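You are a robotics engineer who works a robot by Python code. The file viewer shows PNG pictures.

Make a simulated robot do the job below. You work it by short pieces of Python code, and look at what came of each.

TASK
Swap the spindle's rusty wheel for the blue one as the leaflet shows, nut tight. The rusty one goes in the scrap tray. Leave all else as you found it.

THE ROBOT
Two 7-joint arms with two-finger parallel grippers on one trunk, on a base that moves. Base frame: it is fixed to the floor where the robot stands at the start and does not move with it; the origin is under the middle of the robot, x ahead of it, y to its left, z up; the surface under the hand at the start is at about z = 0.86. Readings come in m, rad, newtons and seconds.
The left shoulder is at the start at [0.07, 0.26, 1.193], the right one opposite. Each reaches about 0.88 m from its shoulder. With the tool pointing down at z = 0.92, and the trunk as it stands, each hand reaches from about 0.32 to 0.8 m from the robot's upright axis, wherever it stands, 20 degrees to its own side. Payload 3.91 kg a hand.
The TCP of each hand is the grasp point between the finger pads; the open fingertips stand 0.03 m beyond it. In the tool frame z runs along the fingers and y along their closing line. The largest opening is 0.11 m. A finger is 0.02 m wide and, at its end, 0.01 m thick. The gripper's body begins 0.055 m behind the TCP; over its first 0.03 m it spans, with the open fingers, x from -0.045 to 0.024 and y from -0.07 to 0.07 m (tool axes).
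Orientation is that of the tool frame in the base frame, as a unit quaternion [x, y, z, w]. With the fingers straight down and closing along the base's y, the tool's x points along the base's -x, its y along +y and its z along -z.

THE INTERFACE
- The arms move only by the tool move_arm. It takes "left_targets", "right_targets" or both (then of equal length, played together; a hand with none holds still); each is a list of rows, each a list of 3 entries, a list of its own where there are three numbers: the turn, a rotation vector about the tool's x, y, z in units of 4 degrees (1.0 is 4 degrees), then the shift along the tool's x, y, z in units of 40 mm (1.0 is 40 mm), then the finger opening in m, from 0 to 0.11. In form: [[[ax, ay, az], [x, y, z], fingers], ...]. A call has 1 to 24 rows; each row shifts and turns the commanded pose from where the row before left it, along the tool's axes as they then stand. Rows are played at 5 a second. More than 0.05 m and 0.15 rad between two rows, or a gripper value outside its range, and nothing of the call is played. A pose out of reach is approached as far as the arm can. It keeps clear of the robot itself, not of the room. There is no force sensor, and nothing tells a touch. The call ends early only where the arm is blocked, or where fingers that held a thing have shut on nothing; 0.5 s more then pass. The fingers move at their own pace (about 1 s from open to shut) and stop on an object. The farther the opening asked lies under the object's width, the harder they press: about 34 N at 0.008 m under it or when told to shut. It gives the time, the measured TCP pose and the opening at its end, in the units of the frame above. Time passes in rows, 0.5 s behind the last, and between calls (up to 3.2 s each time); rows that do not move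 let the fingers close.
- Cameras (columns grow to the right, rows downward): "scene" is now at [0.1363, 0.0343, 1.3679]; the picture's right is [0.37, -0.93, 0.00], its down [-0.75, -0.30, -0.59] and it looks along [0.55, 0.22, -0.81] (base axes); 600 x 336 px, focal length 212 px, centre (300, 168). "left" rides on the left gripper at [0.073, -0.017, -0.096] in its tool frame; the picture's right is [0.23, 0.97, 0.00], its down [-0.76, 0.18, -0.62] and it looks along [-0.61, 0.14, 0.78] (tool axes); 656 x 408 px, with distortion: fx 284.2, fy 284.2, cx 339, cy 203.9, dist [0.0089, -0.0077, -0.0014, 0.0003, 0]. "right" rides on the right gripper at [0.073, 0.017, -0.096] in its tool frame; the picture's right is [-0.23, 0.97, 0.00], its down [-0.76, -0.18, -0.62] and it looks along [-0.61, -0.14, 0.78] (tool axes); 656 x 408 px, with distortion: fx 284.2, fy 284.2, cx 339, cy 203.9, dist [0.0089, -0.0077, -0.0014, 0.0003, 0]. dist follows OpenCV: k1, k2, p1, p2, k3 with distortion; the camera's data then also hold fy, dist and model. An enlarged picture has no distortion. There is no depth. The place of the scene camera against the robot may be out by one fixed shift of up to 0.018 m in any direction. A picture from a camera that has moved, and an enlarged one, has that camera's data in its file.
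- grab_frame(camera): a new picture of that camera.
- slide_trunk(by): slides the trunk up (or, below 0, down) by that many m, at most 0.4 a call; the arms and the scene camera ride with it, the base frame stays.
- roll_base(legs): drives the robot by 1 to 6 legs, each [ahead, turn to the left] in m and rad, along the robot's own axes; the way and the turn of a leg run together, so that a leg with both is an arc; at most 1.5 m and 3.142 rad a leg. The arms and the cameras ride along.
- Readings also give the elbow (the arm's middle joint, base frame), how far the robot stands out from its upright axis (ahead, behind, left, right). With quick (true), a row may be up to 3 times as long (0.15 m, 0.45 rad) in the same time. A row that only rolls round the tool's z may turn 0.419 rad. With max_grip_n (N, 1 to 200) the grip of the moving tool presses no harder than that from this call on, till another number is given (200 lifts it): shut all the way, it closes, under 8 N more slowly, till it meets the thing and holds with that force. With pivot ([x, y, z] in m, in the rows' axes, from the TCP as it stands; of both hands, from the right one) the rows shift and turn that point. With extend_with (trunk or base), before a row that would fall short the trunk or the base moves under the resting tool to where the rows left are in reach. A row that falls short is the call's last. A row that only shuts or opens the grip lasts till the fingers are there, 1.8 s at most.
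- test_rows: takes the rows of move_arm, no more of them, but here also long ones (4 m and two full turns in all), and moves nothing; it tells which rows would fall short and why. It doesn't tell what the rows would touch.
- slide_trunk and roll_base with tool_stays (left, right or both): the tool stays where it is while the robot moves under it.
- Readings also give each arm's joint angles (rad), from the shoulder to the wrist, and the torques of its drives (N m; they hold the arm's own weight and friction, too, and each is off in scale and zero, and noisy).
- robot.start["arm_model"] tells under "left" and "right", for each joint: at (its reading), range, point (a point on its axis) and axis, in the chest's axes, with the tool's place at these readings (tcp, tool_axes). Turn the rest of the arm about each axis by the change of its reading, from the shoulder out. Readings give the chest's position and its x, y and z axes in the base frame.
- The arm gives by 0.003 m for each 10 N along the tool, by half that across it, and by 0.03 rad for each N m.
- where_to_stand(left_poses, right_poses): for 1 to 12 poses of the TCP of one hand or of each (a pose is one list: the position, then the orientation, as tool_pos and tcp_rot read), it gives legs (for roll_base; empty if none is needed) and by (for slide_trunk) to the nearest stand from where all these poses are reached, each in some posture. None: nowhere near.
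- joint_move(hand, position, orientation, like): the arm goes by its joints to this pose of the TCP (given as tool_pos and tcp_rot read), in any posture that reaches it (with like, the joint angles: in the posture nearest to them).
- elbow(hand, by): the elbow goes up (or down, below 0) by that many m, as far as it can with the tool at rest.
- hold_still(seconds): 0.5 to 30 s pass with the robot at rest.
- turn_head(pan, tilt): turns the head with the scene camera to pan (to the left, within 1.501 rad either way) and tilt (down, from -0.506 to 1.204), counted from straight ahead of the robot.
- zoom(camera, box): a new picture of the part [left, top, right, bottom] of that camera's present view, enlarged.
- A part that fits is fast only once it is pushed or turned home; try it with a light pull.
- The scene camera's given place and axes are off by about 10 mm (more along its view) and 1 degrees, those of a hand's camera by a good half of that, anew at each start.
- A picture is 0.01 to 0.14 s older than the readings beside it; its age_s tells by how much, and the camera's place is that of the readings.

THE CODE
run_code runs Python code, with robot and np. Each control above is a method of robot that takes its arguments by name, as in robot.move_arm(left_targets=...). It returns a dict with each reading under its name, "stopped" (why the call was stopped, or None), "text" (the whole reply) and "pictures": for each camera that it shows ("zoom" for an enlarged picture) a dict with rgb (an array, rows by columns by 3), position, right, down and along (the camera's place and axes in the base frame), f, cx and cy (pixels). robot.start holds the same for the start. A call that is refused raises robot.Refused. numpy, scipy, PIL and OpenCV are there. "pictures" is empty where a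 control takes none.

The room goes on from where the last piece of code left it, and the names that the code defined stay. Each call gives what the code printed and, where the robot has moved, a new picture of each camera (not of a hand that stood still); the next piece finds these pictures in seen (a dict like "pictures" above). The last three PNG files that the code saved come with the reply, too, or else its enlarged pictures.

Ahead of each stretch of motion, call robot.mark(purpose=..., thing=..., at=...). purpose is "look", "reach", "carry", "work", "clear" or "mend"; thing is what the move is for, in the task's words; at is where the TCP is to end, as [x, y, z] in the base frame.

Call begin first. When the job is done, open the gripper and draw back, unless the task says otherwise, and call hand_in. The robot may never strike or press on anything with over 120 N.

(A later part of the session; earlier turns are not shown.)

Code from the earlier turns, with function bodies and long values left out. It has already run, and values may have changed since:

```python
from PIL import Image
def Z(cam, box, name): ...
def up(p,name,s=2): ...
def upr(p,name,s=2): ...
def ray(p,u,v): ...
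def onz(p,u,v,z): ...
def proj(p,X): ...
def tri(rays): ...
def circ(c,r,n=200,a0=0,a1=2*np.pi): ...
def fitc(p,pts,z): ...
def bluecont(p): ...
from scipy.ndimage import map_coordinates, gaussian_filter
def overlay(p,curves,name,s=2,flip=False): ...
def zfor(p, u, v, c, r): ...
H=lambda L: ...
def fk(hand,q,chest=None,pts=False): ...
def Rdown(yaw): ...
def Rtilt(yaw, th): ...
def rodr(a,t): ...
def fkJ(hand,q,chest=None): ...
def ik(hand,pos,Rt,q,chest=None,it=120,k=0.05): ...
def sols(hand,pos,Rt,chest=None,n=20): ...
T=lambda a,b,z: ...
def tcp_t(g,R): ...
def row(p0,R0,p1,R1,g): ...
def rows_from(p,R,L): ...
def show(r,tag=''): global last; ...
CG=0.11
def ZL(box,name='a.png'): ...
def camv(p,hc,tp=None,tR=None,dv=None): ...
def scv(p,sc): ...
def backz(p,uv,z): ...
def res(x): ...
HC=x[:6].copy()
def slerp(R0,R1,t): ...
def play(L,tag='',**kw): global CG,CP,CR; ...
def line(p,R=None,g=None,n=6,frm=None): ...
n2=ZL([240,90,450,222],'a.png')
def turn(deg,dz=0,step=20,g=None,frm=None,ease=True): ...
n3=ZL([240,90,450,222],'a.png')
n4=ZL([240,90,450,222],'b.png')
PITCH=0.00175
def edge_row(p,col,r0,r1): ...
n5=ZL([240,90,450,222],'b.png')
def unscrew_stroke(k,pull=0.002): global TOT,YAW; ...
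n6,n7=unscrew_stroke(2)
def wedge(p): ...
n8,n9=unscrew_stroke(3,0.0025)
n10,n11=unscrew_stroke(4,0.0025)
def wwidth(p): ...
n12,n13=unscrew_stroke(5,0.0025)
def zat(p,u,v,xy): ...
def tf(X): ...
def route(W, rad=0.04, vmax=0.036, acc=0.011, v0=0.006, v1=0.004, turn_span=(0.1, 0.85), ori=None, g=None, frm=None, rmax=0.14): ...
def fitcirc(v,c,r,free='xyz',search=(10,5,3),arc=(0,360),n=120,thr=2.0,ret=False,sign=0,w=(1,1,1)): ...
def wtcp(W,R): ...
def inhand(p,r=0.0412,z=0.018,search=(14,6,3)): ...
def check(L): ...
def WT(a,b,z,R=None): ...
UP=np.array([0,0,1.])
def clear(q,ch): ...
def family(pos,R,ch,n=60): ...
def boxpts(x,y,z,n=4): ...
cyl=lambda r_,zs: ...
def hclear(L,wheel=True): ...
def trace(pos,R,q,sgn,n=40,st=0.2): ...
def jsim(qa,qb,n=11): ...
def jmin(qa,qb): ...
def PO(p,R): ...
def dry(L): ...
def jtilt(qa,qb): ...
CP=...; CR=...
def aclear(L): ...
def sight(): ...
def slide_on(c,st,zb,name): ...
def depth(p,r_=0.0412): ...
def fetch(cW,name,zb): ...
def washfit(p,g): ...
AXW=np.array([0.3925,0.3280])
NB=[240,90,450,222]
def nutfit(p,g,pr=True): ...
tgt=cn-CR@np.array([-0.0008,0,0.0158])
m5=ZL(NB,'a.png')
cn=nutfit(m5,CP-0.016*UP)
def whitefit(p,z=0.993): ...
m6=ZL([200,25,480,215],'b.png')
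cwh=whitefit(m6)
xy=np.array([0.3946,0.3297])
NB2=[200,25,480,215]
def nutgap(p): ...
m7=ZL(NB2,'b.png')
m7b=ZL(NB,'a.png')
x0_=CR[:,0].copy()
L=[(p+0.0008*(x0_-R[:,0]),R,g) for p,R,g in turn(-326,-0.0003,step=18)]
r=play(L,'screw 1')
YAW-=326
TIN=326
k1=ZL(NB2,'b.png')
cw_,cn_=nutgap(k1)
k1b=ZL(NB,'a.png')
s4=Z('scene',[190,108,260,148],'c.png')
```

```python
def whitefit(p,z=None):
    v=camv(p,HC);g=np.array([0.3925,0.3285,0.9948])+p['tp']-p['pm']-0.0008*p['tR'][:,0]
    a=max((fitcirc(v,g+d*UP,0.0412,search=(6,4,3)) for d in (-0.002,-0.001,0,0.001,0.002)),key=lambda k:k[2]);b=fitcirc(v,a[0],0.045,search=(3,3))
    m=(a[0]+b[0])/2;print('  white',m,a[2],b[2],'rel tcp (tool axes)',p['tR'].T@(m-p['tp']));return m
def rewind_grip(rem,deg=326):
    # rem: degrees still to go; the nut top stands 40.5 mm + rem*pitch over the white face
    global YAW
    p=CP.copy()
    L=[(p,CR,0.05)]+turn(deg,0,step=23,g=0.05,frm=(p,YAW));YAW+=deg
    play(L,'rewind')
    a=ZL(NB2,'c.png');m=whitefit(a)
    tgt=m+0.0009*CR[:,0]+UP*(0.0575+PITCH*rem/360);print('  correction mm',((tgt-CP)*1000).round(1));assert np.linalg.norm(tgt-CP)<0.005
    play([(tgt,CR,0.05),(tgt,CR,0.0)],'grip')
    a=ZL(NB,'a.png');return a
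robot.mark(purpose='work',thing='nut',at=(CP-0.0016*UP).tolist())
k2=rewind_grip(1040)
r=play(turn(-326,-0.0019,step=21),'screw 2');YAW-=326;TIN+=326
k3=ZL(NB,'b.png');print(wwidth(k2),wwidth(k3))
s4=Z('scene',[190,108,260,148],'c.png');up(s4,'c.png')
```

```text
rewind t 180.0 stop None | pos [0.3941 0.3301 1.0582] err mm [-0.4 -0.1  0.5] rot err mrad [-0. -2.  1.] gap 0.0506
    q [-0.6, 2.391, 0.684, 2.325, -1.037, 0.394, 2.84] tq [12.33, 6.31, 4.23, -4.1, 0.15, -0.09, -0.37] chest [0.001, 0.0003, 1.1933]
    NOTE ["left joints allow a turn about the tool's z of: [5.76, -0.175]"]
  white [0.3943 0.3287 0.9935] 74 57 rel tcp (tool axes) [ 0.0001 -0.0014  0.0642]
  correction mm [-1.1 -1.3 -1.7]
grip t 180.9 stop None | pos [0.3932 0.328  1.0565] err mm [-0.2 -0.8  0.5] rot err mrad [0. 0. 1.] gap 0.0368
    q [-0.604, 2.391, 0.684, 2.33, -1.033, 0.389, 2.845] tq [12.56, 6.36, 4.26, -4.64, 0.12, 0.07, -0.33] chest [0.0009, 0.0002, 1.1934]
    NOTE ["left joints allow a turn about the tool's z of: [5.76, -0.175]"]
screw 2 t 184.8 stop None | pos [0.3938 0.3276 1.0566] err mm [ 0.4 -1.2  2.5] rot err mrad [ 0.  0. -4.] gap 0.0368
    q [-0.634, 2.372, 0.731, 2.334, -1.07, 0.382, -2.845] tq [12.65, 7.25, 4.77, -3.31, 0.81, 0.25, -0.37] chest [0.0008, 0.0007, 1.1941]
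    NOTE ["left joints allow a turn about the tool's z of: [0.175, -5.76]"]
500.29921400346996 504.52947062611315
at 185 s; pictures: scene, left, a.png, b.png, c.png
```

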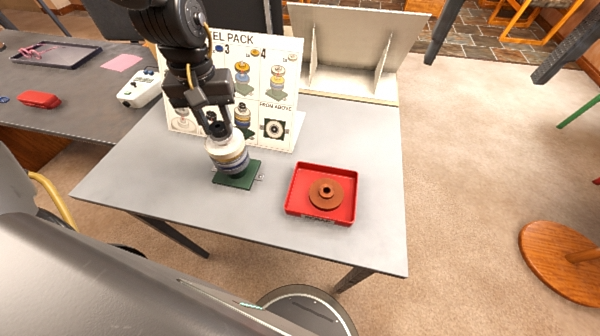

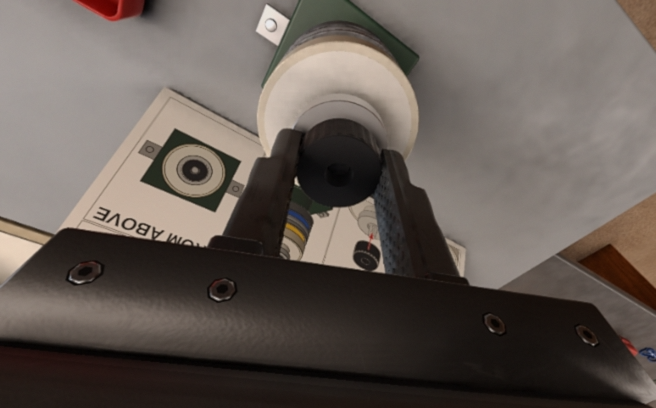

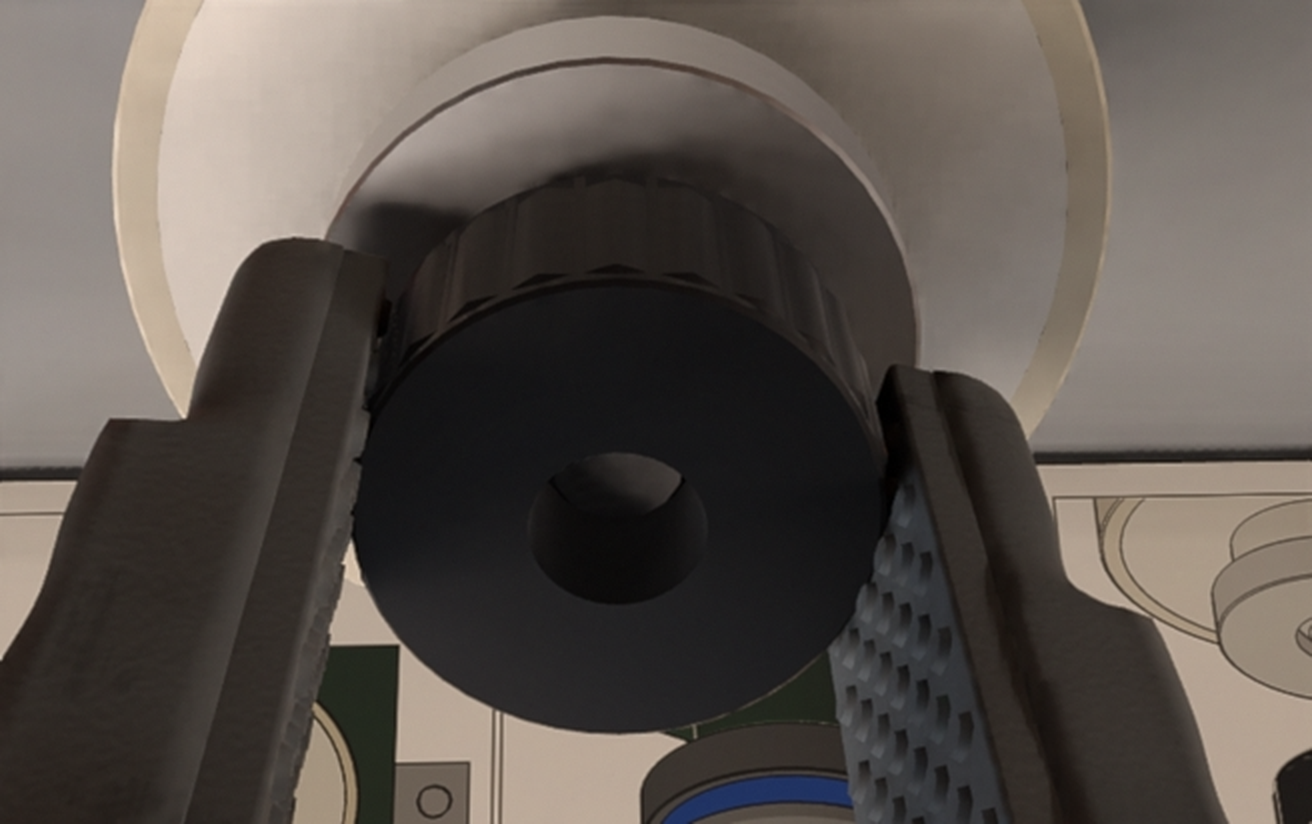

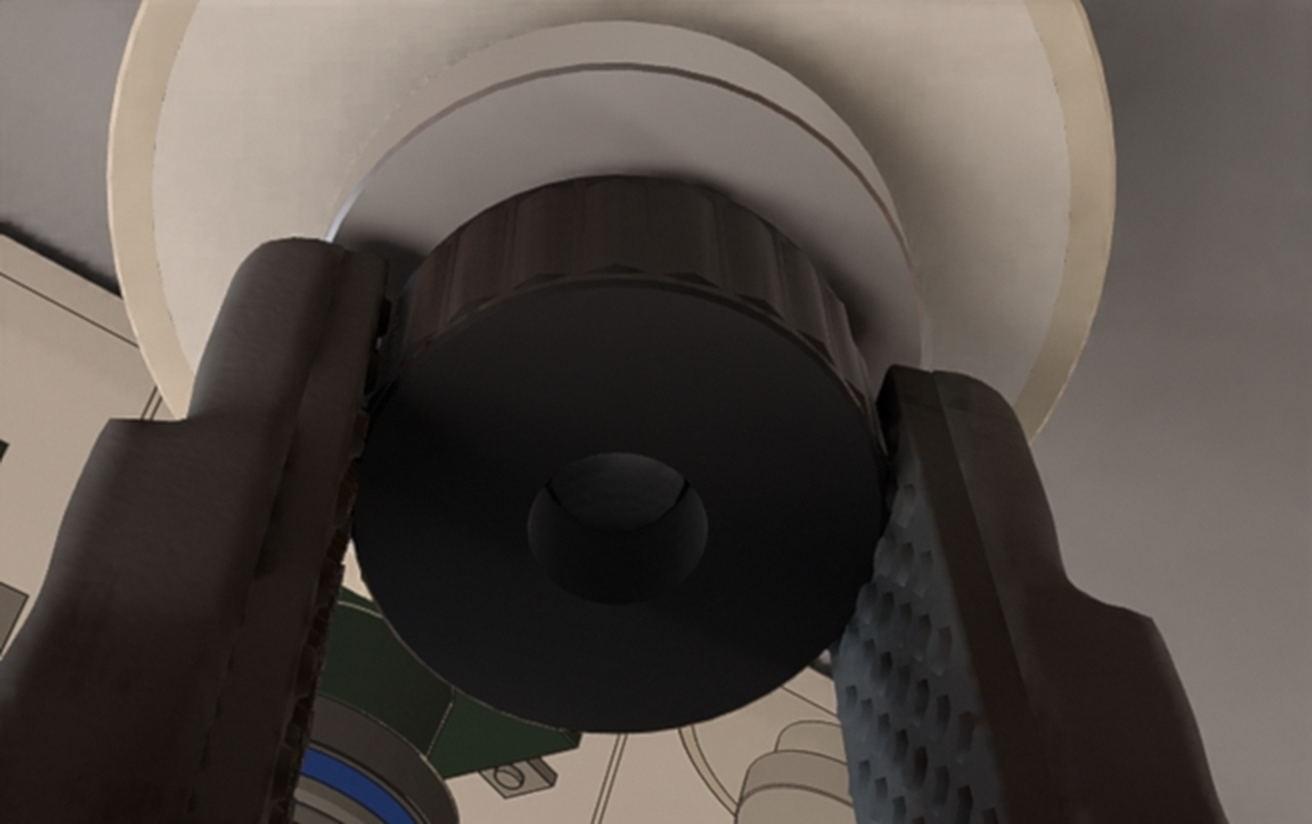

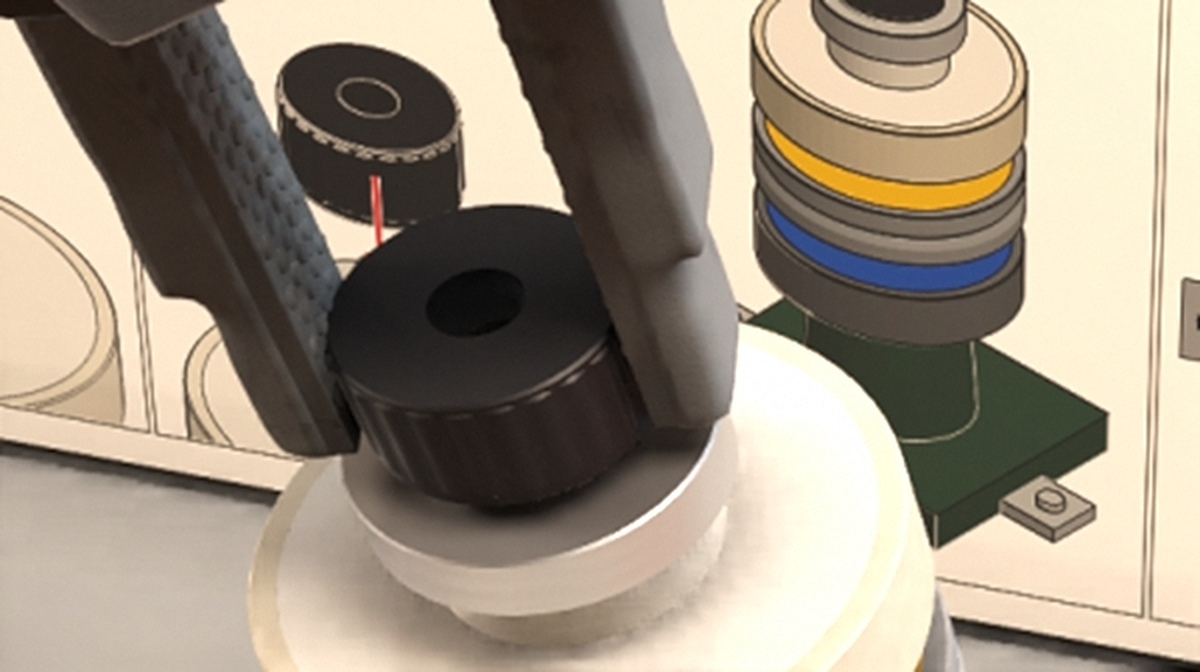

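```python
def studgap(p,r0=212,r1=236):
    g=gaussian_filter(np.log(p['rgb'].astype(float).mean(2)+4),(1,0))[:,303:315].mean(1);d=np.gradient(g)
    def pk(d,a,b):
        i=a+np.argmax(d[a:b]);return i+0.5*(d[i-1]-d[i+1])/(d[i-1]-2*d[i]+d[i+1])
    t=pk(np.abs(d),r0,r1);return round(float(2*(pk(-d,int(t)+20,int(t)+62)-t)),1)
print('ref',[(t,studgap(p)) for t,p in [(0,n2),(0,n3),(180,n4),(326,n5),(326,n6),(652,n7),(652,n8),(978,n9),(978,n10),(1304,n11)]])
robot.mark(purpose='work',thing='nut',at=(CP-0.0016*UP).tolist())
k4=rewind_grip(740)
r=play(turn(-326,-0.0017,step=21),'screw 3');YAW-=326;TIN+=326
k5=ZL(NB,'b.png');print(wwidth(k4),wwidth(k5),[studgap(p) for p in (m7b,k1b,k2,k3,k4,k5)])
s4=Z('scene',[190,108,260,148],'c.png');up(s4,'c.png')
```

```text
ref [(0, 106.2), (0, 105.4), (180, 98.3), (326, 93.5), (326, 94.0), (652, 81.9), (652, 80.7), (978, 58.1), (978, 65.9), (1304, 37.4)]
rewind t 188.9 stop None | pos [0.3937 0.3271 1.0562] err mm [ 0.3 -1.7  2.1] rot err mrad [ 4. -0.  1.] gap 0.0497
    q [-0.614, 2.391, 0.695, 2.332, -1.038, 0.382, 2.848] tq [12.33, 7.07, 4.12, -4.73, 0.16, -0.04, -0.29] chest [0.0006, 0.0002, 1.1936]
    NOTE ["left joints allow a turn about the tool's z of: [5.76, -0.175]"]
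  white [0.3941 0.3291 0.993 ] 72 54 rel tcp (tool axes) [-0.0007  0.0004  0.0611]
  correction mm [-0.2  0.4 -0.1]
grip t 190.0 stop None | pos [0.3934 0.3287 1.0566] err mm [ 0.2 -0.5  2.5] rot err mrad [ 2. -0.  1.] gap 0.0366
    q [-0.613, 2.388, 0.693, 2.334, -1.038, 0.38, 2.848] tq [12.88, 6.99, 4.42, -4.3, -0.01, -0.14, -0.33] chest [0.0005, 0.0002, 1.1936]
    NOTE ["left joints allow a turn about the tool's z of: [5.76, -0.175]"]
screw 3 t 194.2 stop None | pos [0.394  0.3286 1.0539] err mm [ 0.8 -0.6  1.5] rot err mrad [ 4.  1. -2.] gap 0.0366
    q [-0.634, 2.374, 0.721, 2.335, -1.063, 0.375, -2.843] tq [12.37, 6.59, 4.34, -4.54, -0.09, 0.0, -0.29] chest [0.0003, -0.0007, 1.1936]
    NOTE ["left joints allow a turn about the tool's z of: [0.0, -5.76]"]
504.8337065843793 508.9148873106206 [90.6, 63.4, 41.4, 76.0, 76.7, 88.4]
at 194 s; pictures: scene, a.png, b.png, c.png
```

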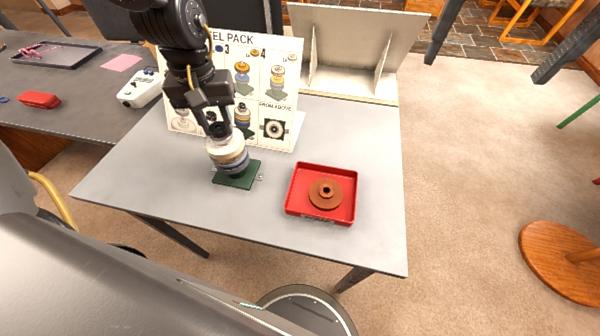

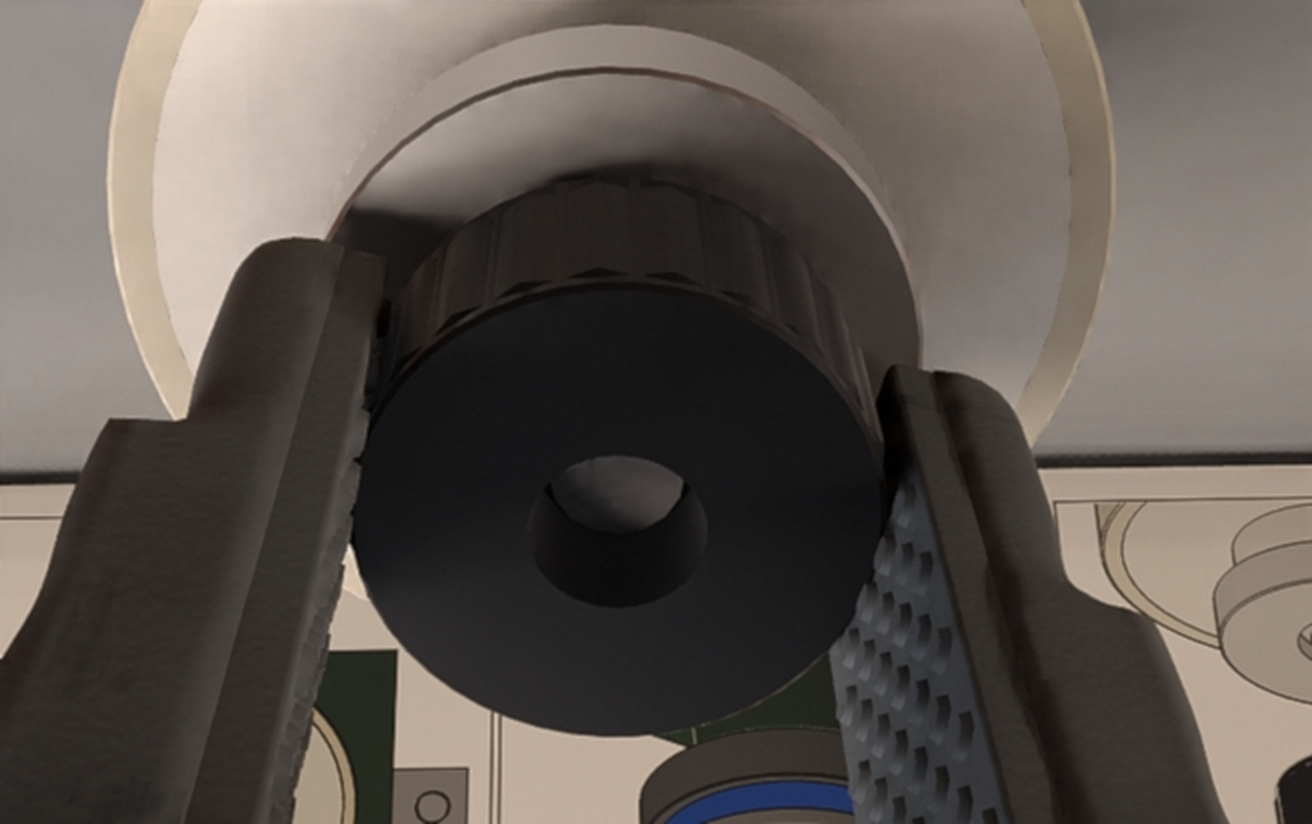

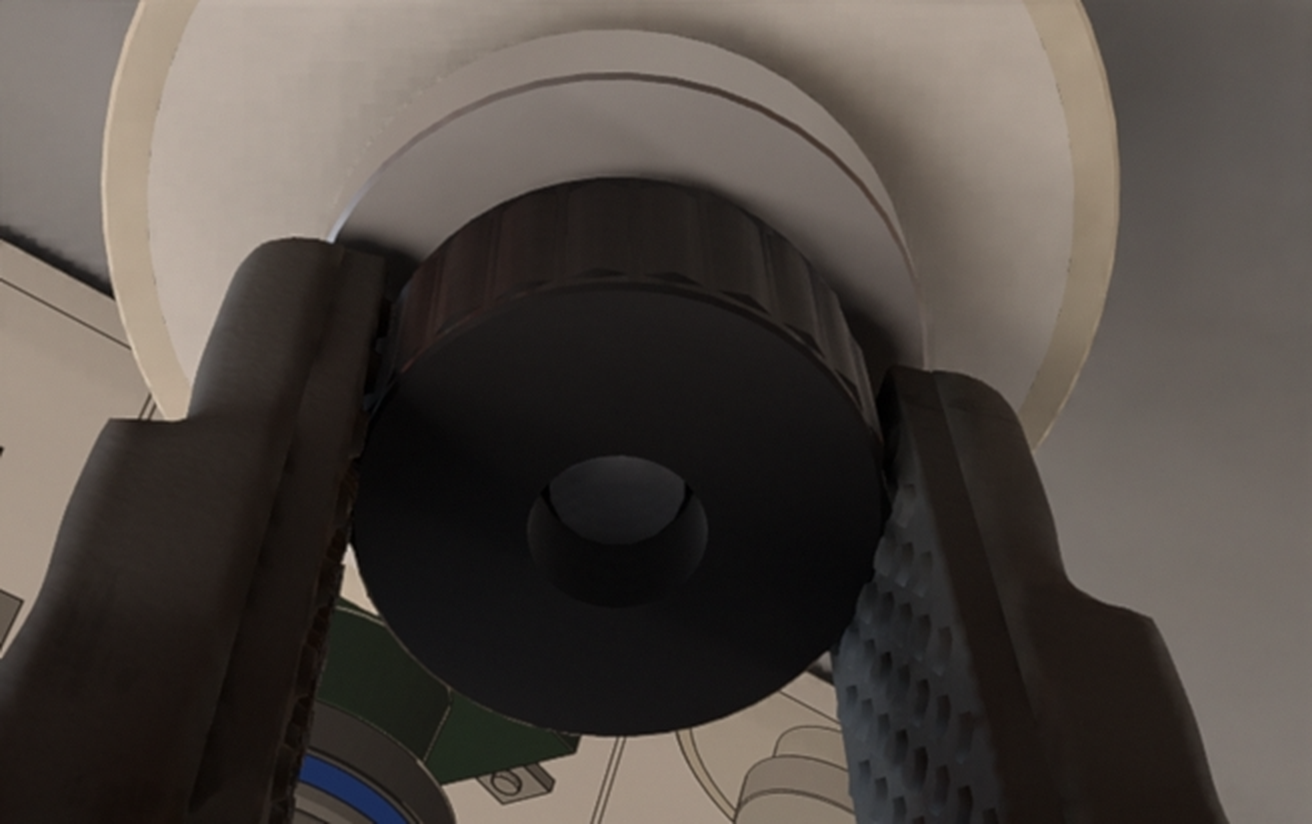

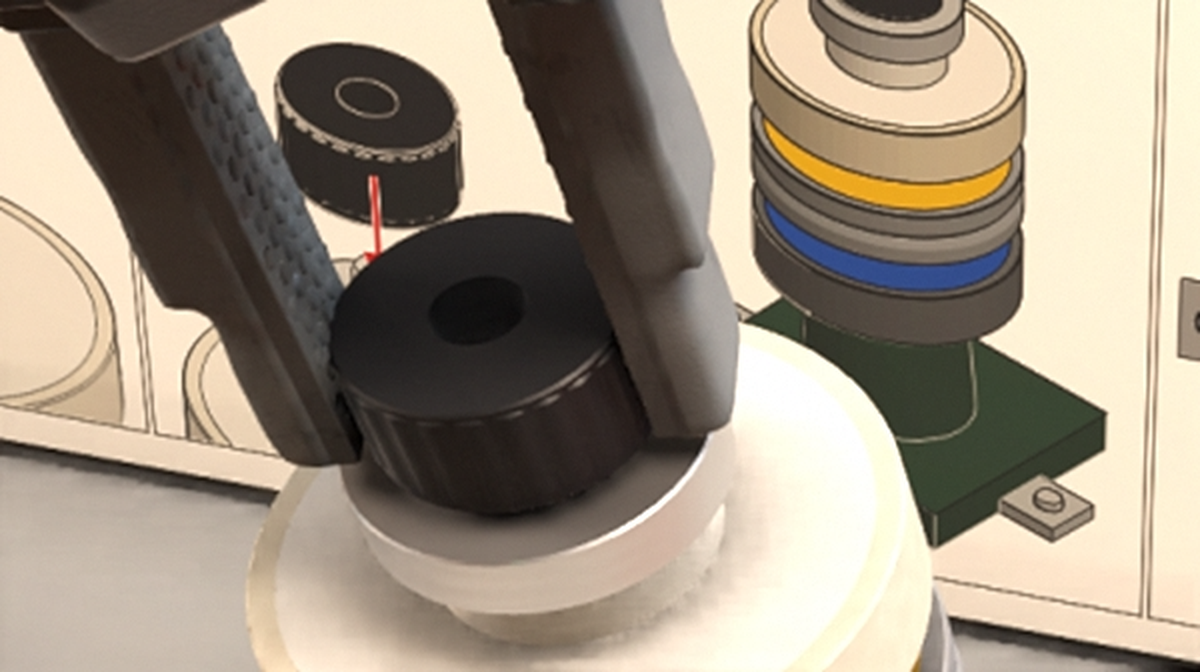

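```python
robot.mark(purpose='work',thing='nut',at=(CP-0.0016*UP).tolist())
k6=rewind_grip(465)
r=play(turn(-326,-0.0017,step=21),'screw 4');YAW-=326;TIN+=326
k7=ZL(NB,'b.png');print(wwidth(k6),wwidth(k7),[studgap(p) for p in (k6,k7)])
s4=Z('scene',[190,108,260,148],'c.png');up(s4,'c.png')
```

```text
rewind t 198.4 stop None | pos [0.3939 0.3288 1.053 ] err mm [ 0.7 -0.4  0.6] rot err mrad [ 4. -0.  1.] gap 0.0496
    q [-0.62, 2.384, 0.696, 2.334, -1.042, 0.377, 2.845] tq [13.13, 6.62, 4.24, -4.06, 0.06, -0.05, -0.31] chest [-0.0004, 0.0003, 1.1927]
    NOTE ["left joints allow a turn about the tool's z of: [5.76, -0.175]"]
  white [0.3944 0.3282 0.9943] 67 55 rel tcp (tool axes) [-0.0012 -0.0009  0.0581]
  correction mm [ 0.3 -0.9  1.7]
grip t 199.9 stop None | pos [0.3925 0.3283 1.0537] err mm [-1.  -0.  -0.3] rot err mrad [ 2. -0.  1.] gap 0.0364
    q [-0.614, 2.386, 0.696, 2.334, -1.042, 0.382, 2.848] tq [14.01, 7.19, 5.81, -6.35, 0.29, -0.2, -0.28] chest [-0.0005, 0.0005, 1.1926]
    NOTE ["left joints allow a turn about the tool's z of: [5.76, -0.175]"]
screw 4 t 203.7 stop None | pos [0.394  0.3289 1.0533] err mm [0.5 0.6 1. ] rot err mrad [-1.  4. -2.] gap 0.0364
    q [-0.639, 2.374, 0.726, 2.334, -1.065, 0.375, -2.841] tq [14.26, 7.34, 5.26, -5.77, 0.48, -0.22, -0.34] chest [0.0003, -0.0, 1.1936]
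    NOTE ["left joints allow a turn about the tool's z of: [0.175, -5.76]"]
506.170857887001 509.95401026148295 [87.9, 100.1]
at 204 s; pictures: scene, a.png, b.png, c.png
```

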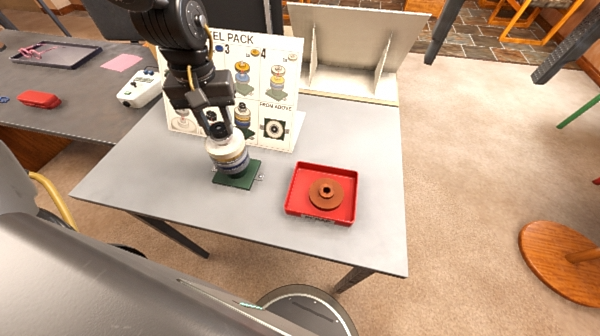

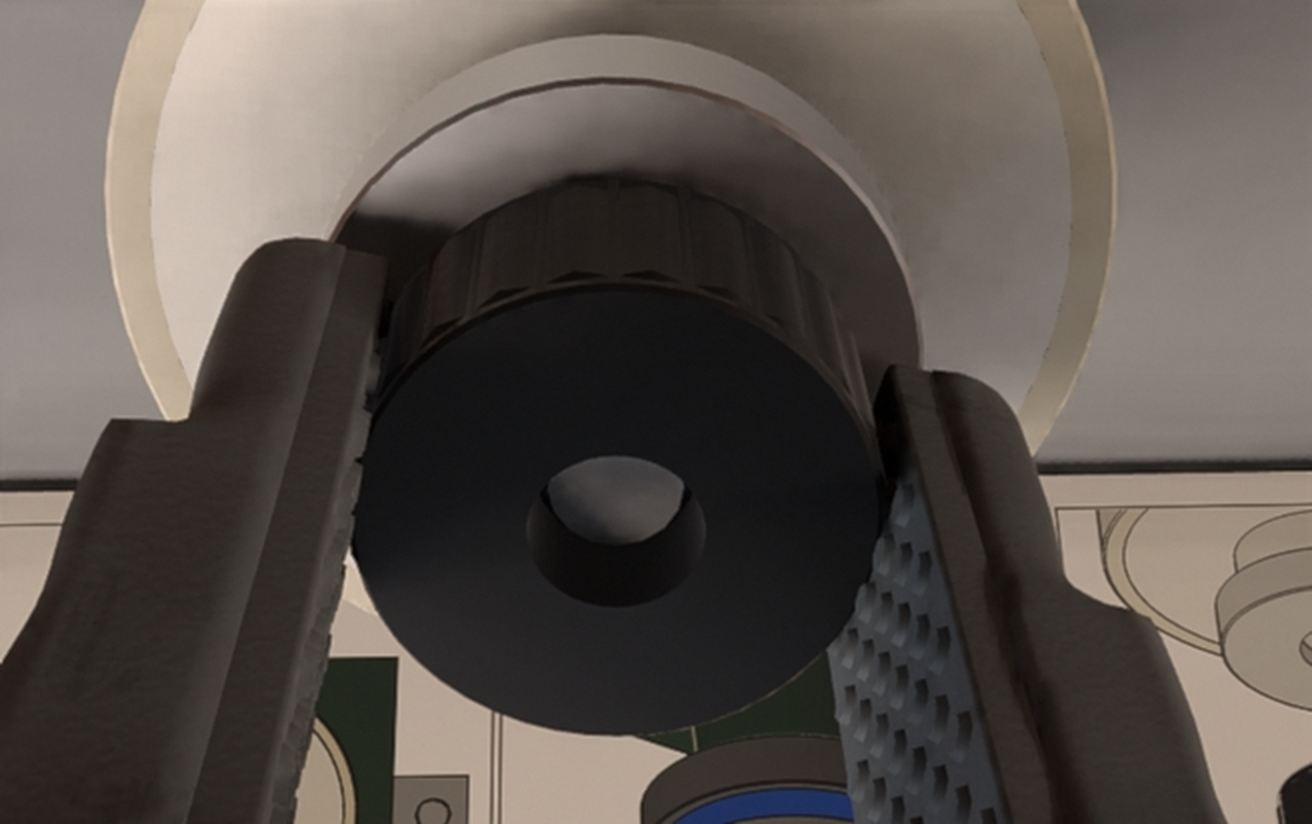

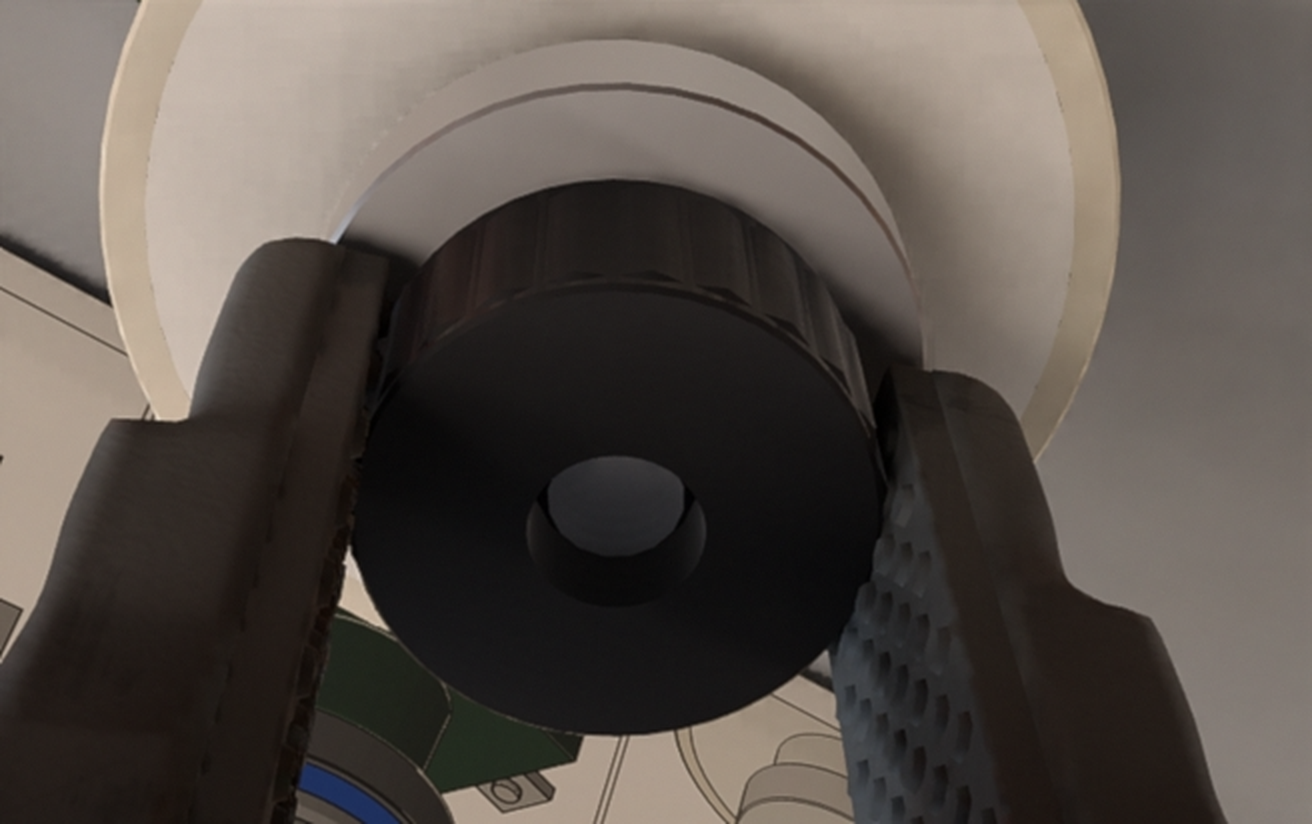

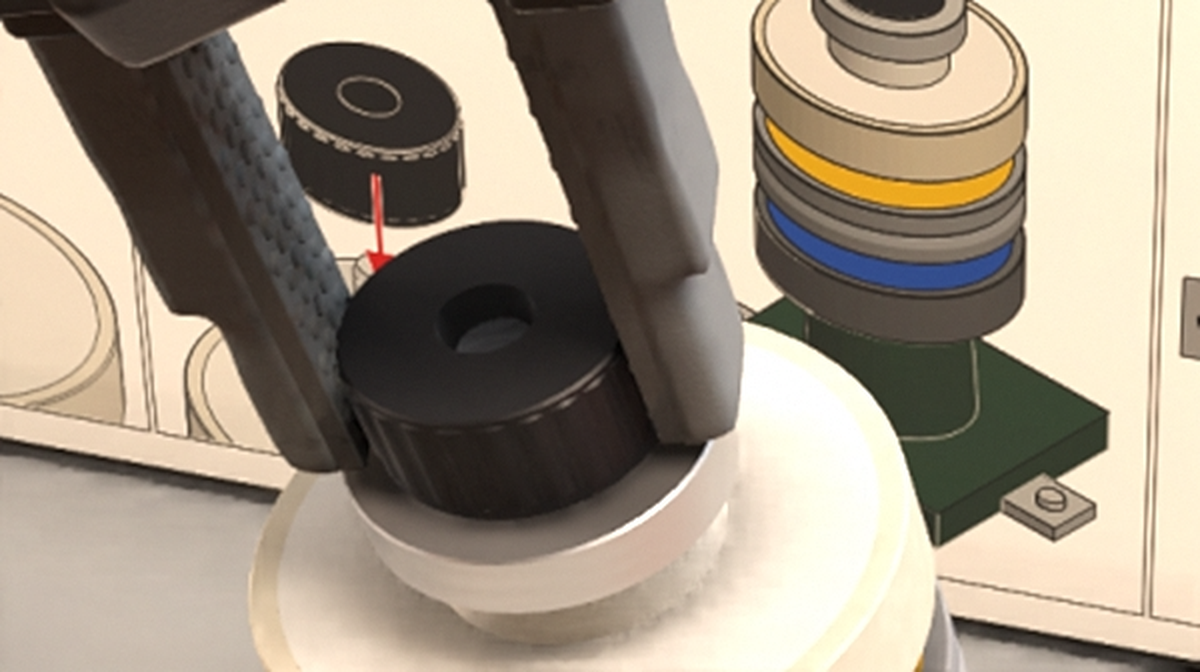

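```python
robot.mark(purpose='work',thing='nut',at=(CP-0.0008*UP).tolist())
k8=rewind_grip(145,deg=225)
r=play(turn(-120,-0.0007,step=18),'screw 5');YAW-=120;last5=120
k9=ZL(NB,'b.png');print(studgap(k8),studgap(k9))
while abs(r['left_joint torques'][6]+0.32)<0.2 and last5<170 and r['stopped'] is None:
    r=play(turn(-12,-0.00006,step=6,ease=False),'snug');YAW-=12;last5+=12
    k9=ZL(NB,'b.png');print(last5,studgap(k9))
s4=Z('scene',[190,108,260,148],'c.png');up(s4,'c.png')
```

```text
rewind t 207.6 stop None | pos [0.3946 0.3281 1.0533] err mm [ 1.1 -0.2  1. ] rot err mrad [-2. -1. -1.] gap 0.0507
    q [-0.621, 2.384, 0.696, 2.335, -1.037, 0.375, 1.086] tq [13.24, 6.27, 4.53, -3.92, 0.13, -0.11, -0.28] chest [0.0005, -0.0005, 1.1936]
    NOTE ["left joints allow a turn about the tool's z of: [4.014, -1.92]"]
  white [0.3935 0.3278 0.9932] 38 50 rel tcp (tool axes) [-0.0005  0.0001  0.0591]
  correction mm [ 0.2  0.4 -0.9]
grip t 208.8 stop None | pos [0.3924 0.3282 1.0525] err mm [-1.3 -0.5  1.1] rot err mrad [-2. -1. -1.] gap 0.0363
    q [-0.625, 2.384, 0.695, 2.335, -1.035, 0.372, 1.084] tq [12.45, 7.09, 4.43, -4.83, 0.0, -0.06, -0.32] chest [0.0003, -0.0005, 1.1936]
    NOTE ["left joints allow a turn about the tool's z of: [4.014, -1.92]"]
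screw 5 t 210.8 stop None | pos [0.3918 0.3289 1.0517] err mm [-1.9  0.2  1. ] rot err mrad [3. 1. 1.] gap 0.0363
    q [-0.627, 2.382, 0.702, 2.337, -1.045, 0.372, -1.004] tq [13.18, 7.51, 5.26, -5.64, 0.63, -0.23, -0.53] chest [0.0001, 0.0012, 1.1911]
    NOTE ["left joints allow a turn about the tool's z of: [1.92, -4.014]"]
101.7 106.0
at 211 s; pictures: scene, left, a.png, b.png, c.png
```

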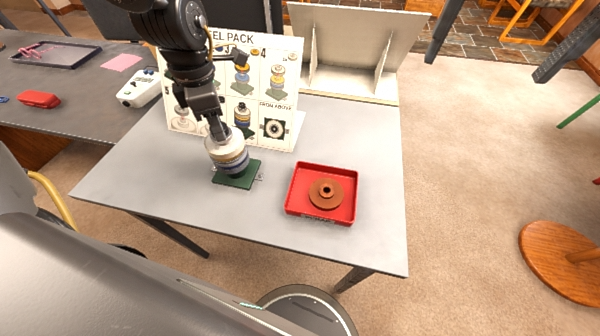

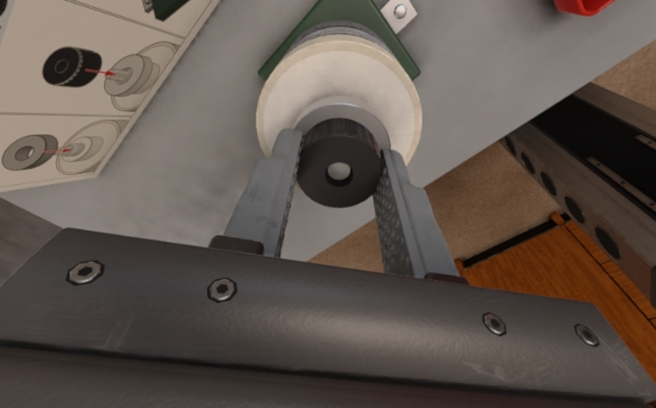

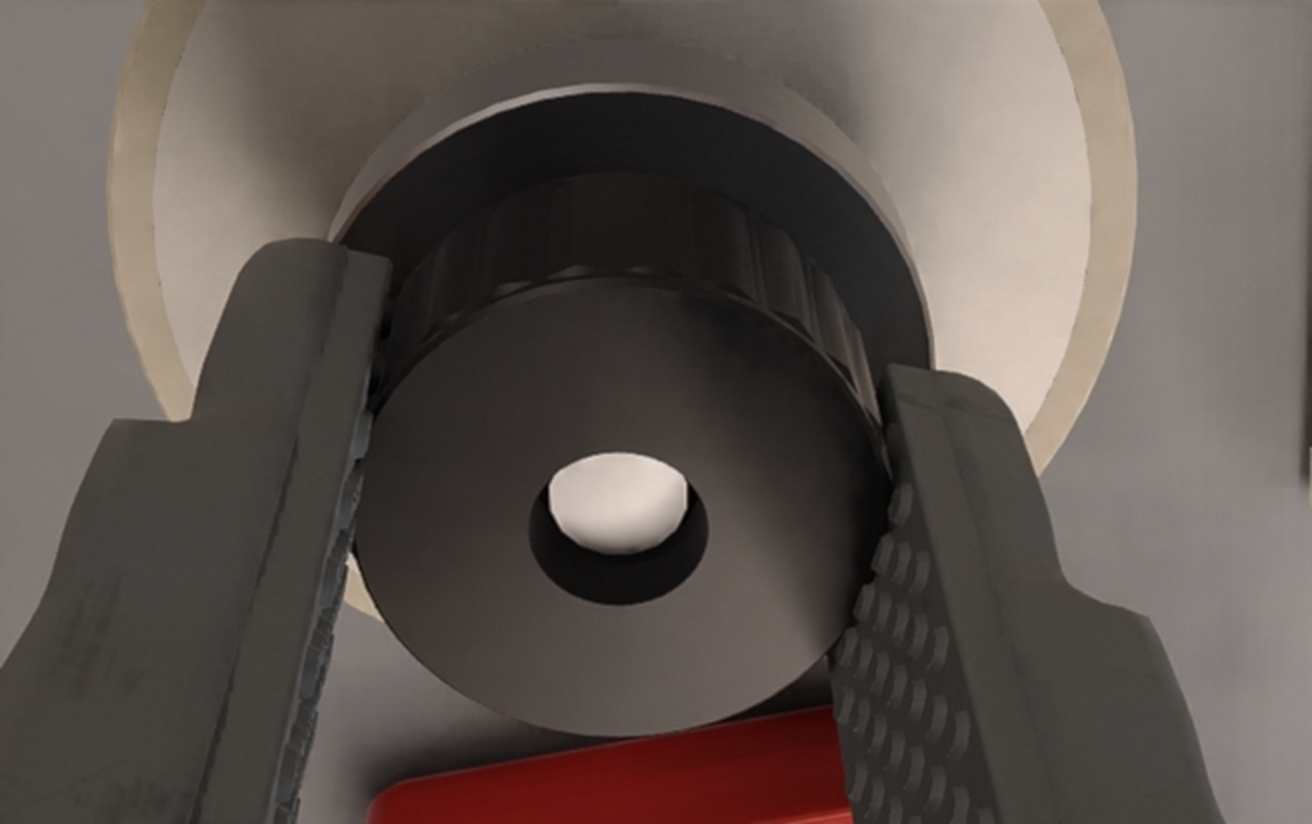

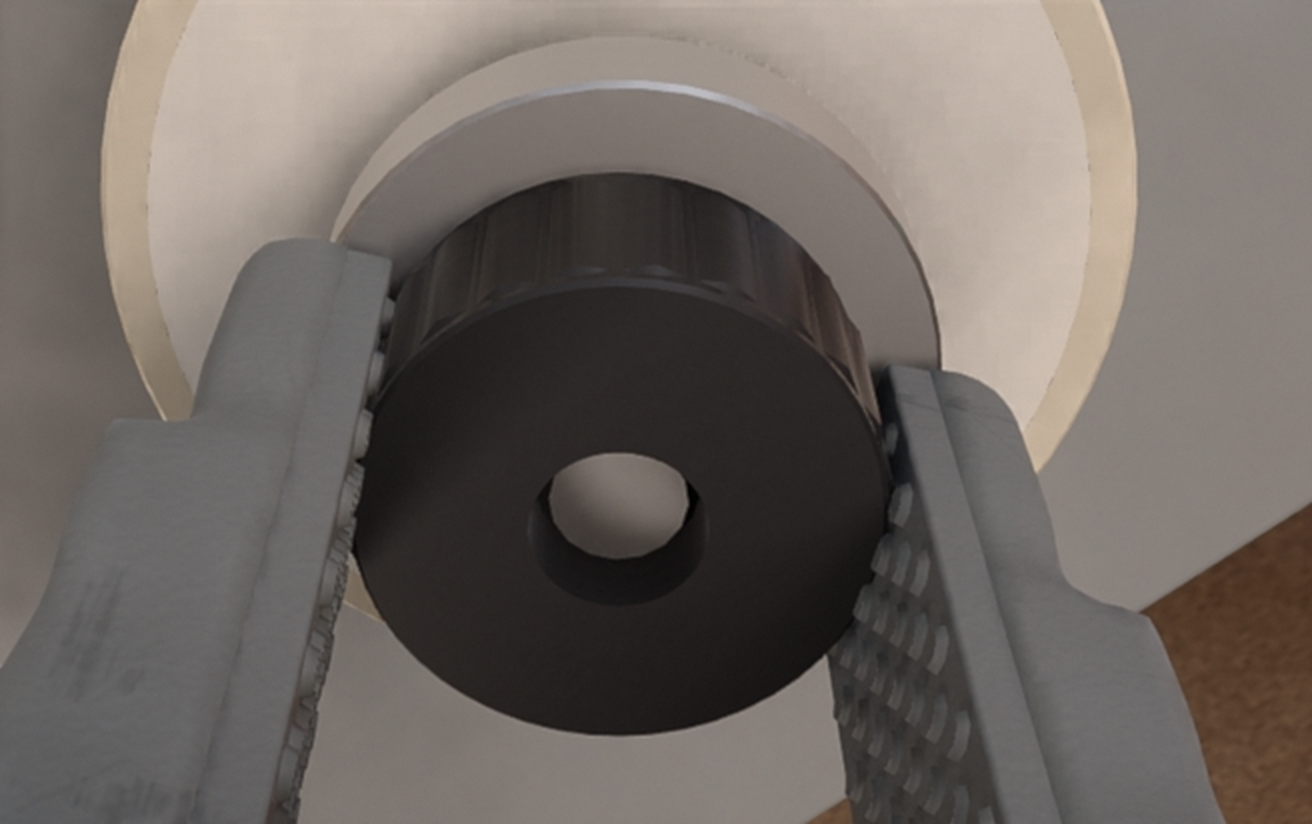

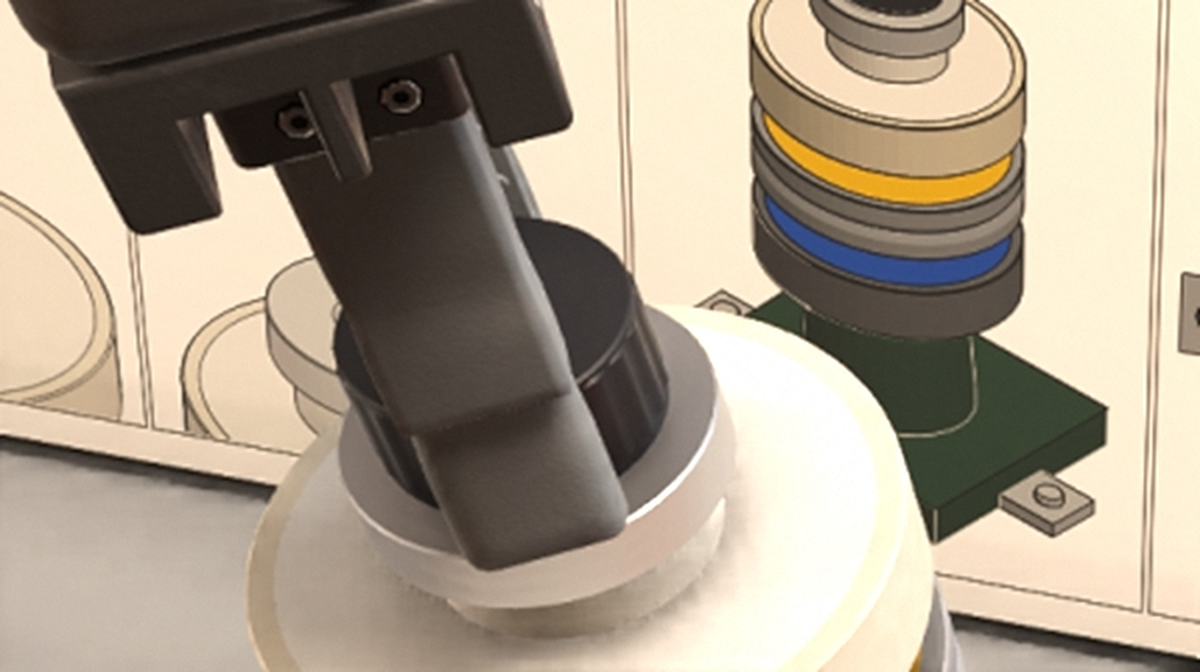

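```python
def knurl(p):
    g=p['rgb'].astype(float).mean(2)[128:150,240:380];return np.clip((g-g.min())/(np.ptp(g)+1e-6)*255,0,255).astype(np.uint8)
strips=[knurl(k8),knurl(k9)]
for i in range(2):
    r=play(turn(-10,-0.00005,step=5,ease=False),'tighten');YAW-=10;last5+=10
    k10=ZL(NB,'b.png');strips.append(knurl(k10));print(last5,studgap(k10),'torque',r['left_joint torques'][6]+0.32)
    if r['left_joint torques'][6]+0.32<-0.9 or r['stopped']: break
Image.fromarray(np.vstack(strips)).resize((140*6,22*6*len(strips)),Image.LANCZOS).save('a.png')
```

```text
tighten t 211.6 stop None | pos [0.3919 0.329  1.0517] err mm [-1.8  0.3  1. ] rot err mrad [3. 1. 8.] gap 0.0363
    q [-0.641, 2.372, 0.723, 2.337, -1.065, 0.368, -1.173] tq [14.25, 6.86, 5.35, -5.32, 0.74, -0.23, -0.62] chest [0.0001, 0.0006, 1.1928]
    NOTE ["left joints allow a turn about the tool's z of: [1.745, -4.189]"]
130 106.2 torque -0.3
tighten t 212.3 stop None | pos [0.3936 0.3283 1.0512] err mm [-0.1 -0.4  0.6] rot err mrad [ 3. -2. 19.] gap 0.0368
    q [-0.639, 2.375, 0.719, 2.337, -1.059, 0.368, -1.337] tq [13.48, 7.71, 5.69, -5.36, 0.58, -0.38, -0.96] chest [0.0003, 0.0002, 1.1927]
    NOTE ["left joints allow a turn about the tool's z of: [1.571, -4.363]"]
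140 105.6 torque -0.6399999999999999
at 212 s; pictures: scene, left, b.png, a.png
```

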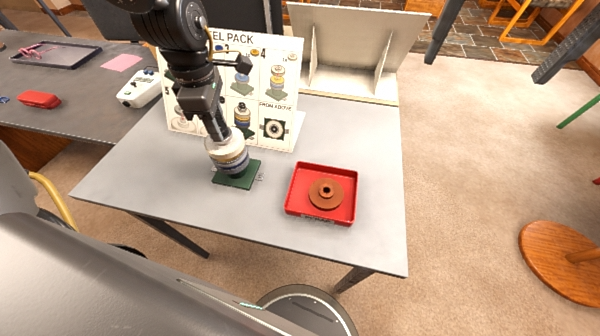

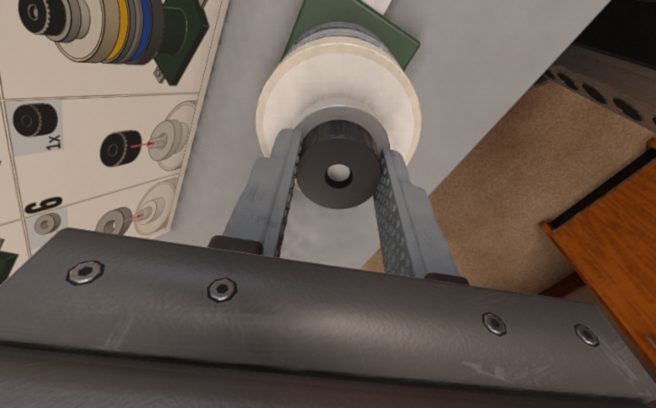

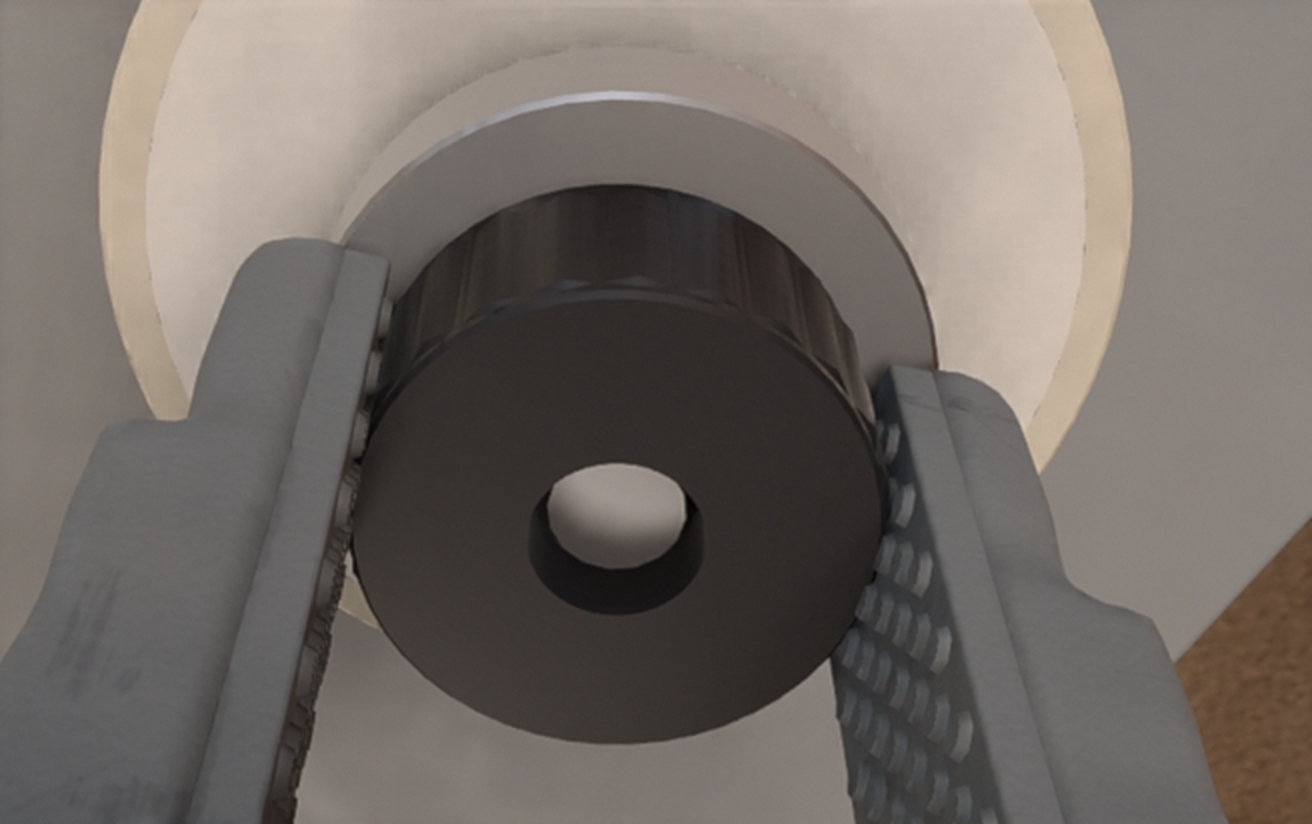

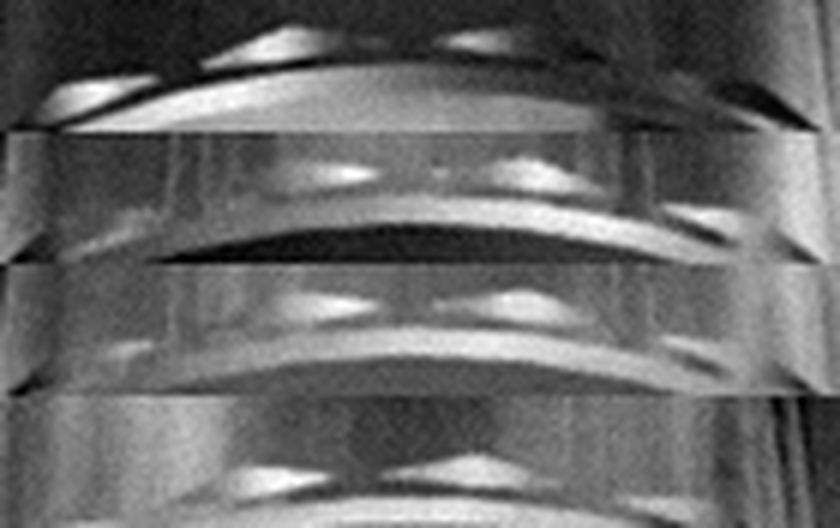

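```python
KB=[300,118,380,150]
ka=ZL(KB,'a.png')
r=play(turn(-6,0,step=3,ease=False),'tighten');YAW-=6;last5+=6
kb=ZL(KB,'c.png')
k11=ZL(NB,'b.png');print(last5,studgap(k11,212,242),'torque',r['left_joint torques'][6]+0.32)
def en(p): 
    g=p['rgb'].astype(float).mean(2)[130:290];return np.clip((g-20)*3.0,0,255).astype(np.uint8)
Image.fromarray(np.vstack([en(ka),en(kb)])).resize((1312,640),Image.LANCZOS).save('a.png')
```

```text
tighten t 213.1 stop None | pos [0.3922 0.328  1.0508] err mm [-1.5 -0.7  0.2] rot err mrad [ 3.  0. 14.] gap 0.0369
    q [-0.637, 2.375, 0.717, 2.335, -1.056, 0.37, -1.443] tq [14.37, 6.74, 5.14, -4.76, 0.04, -0.29, -0.89] chest [0.0001, 0.0002, 1.1928]
    NOTE ["left joints allow a turn about the tool's z of: [1.396, -4.363]"]
146 104.6 torque -0.5700000000000001
at 213 s; pictures: scene, left, c.png, b.png, a.png
```

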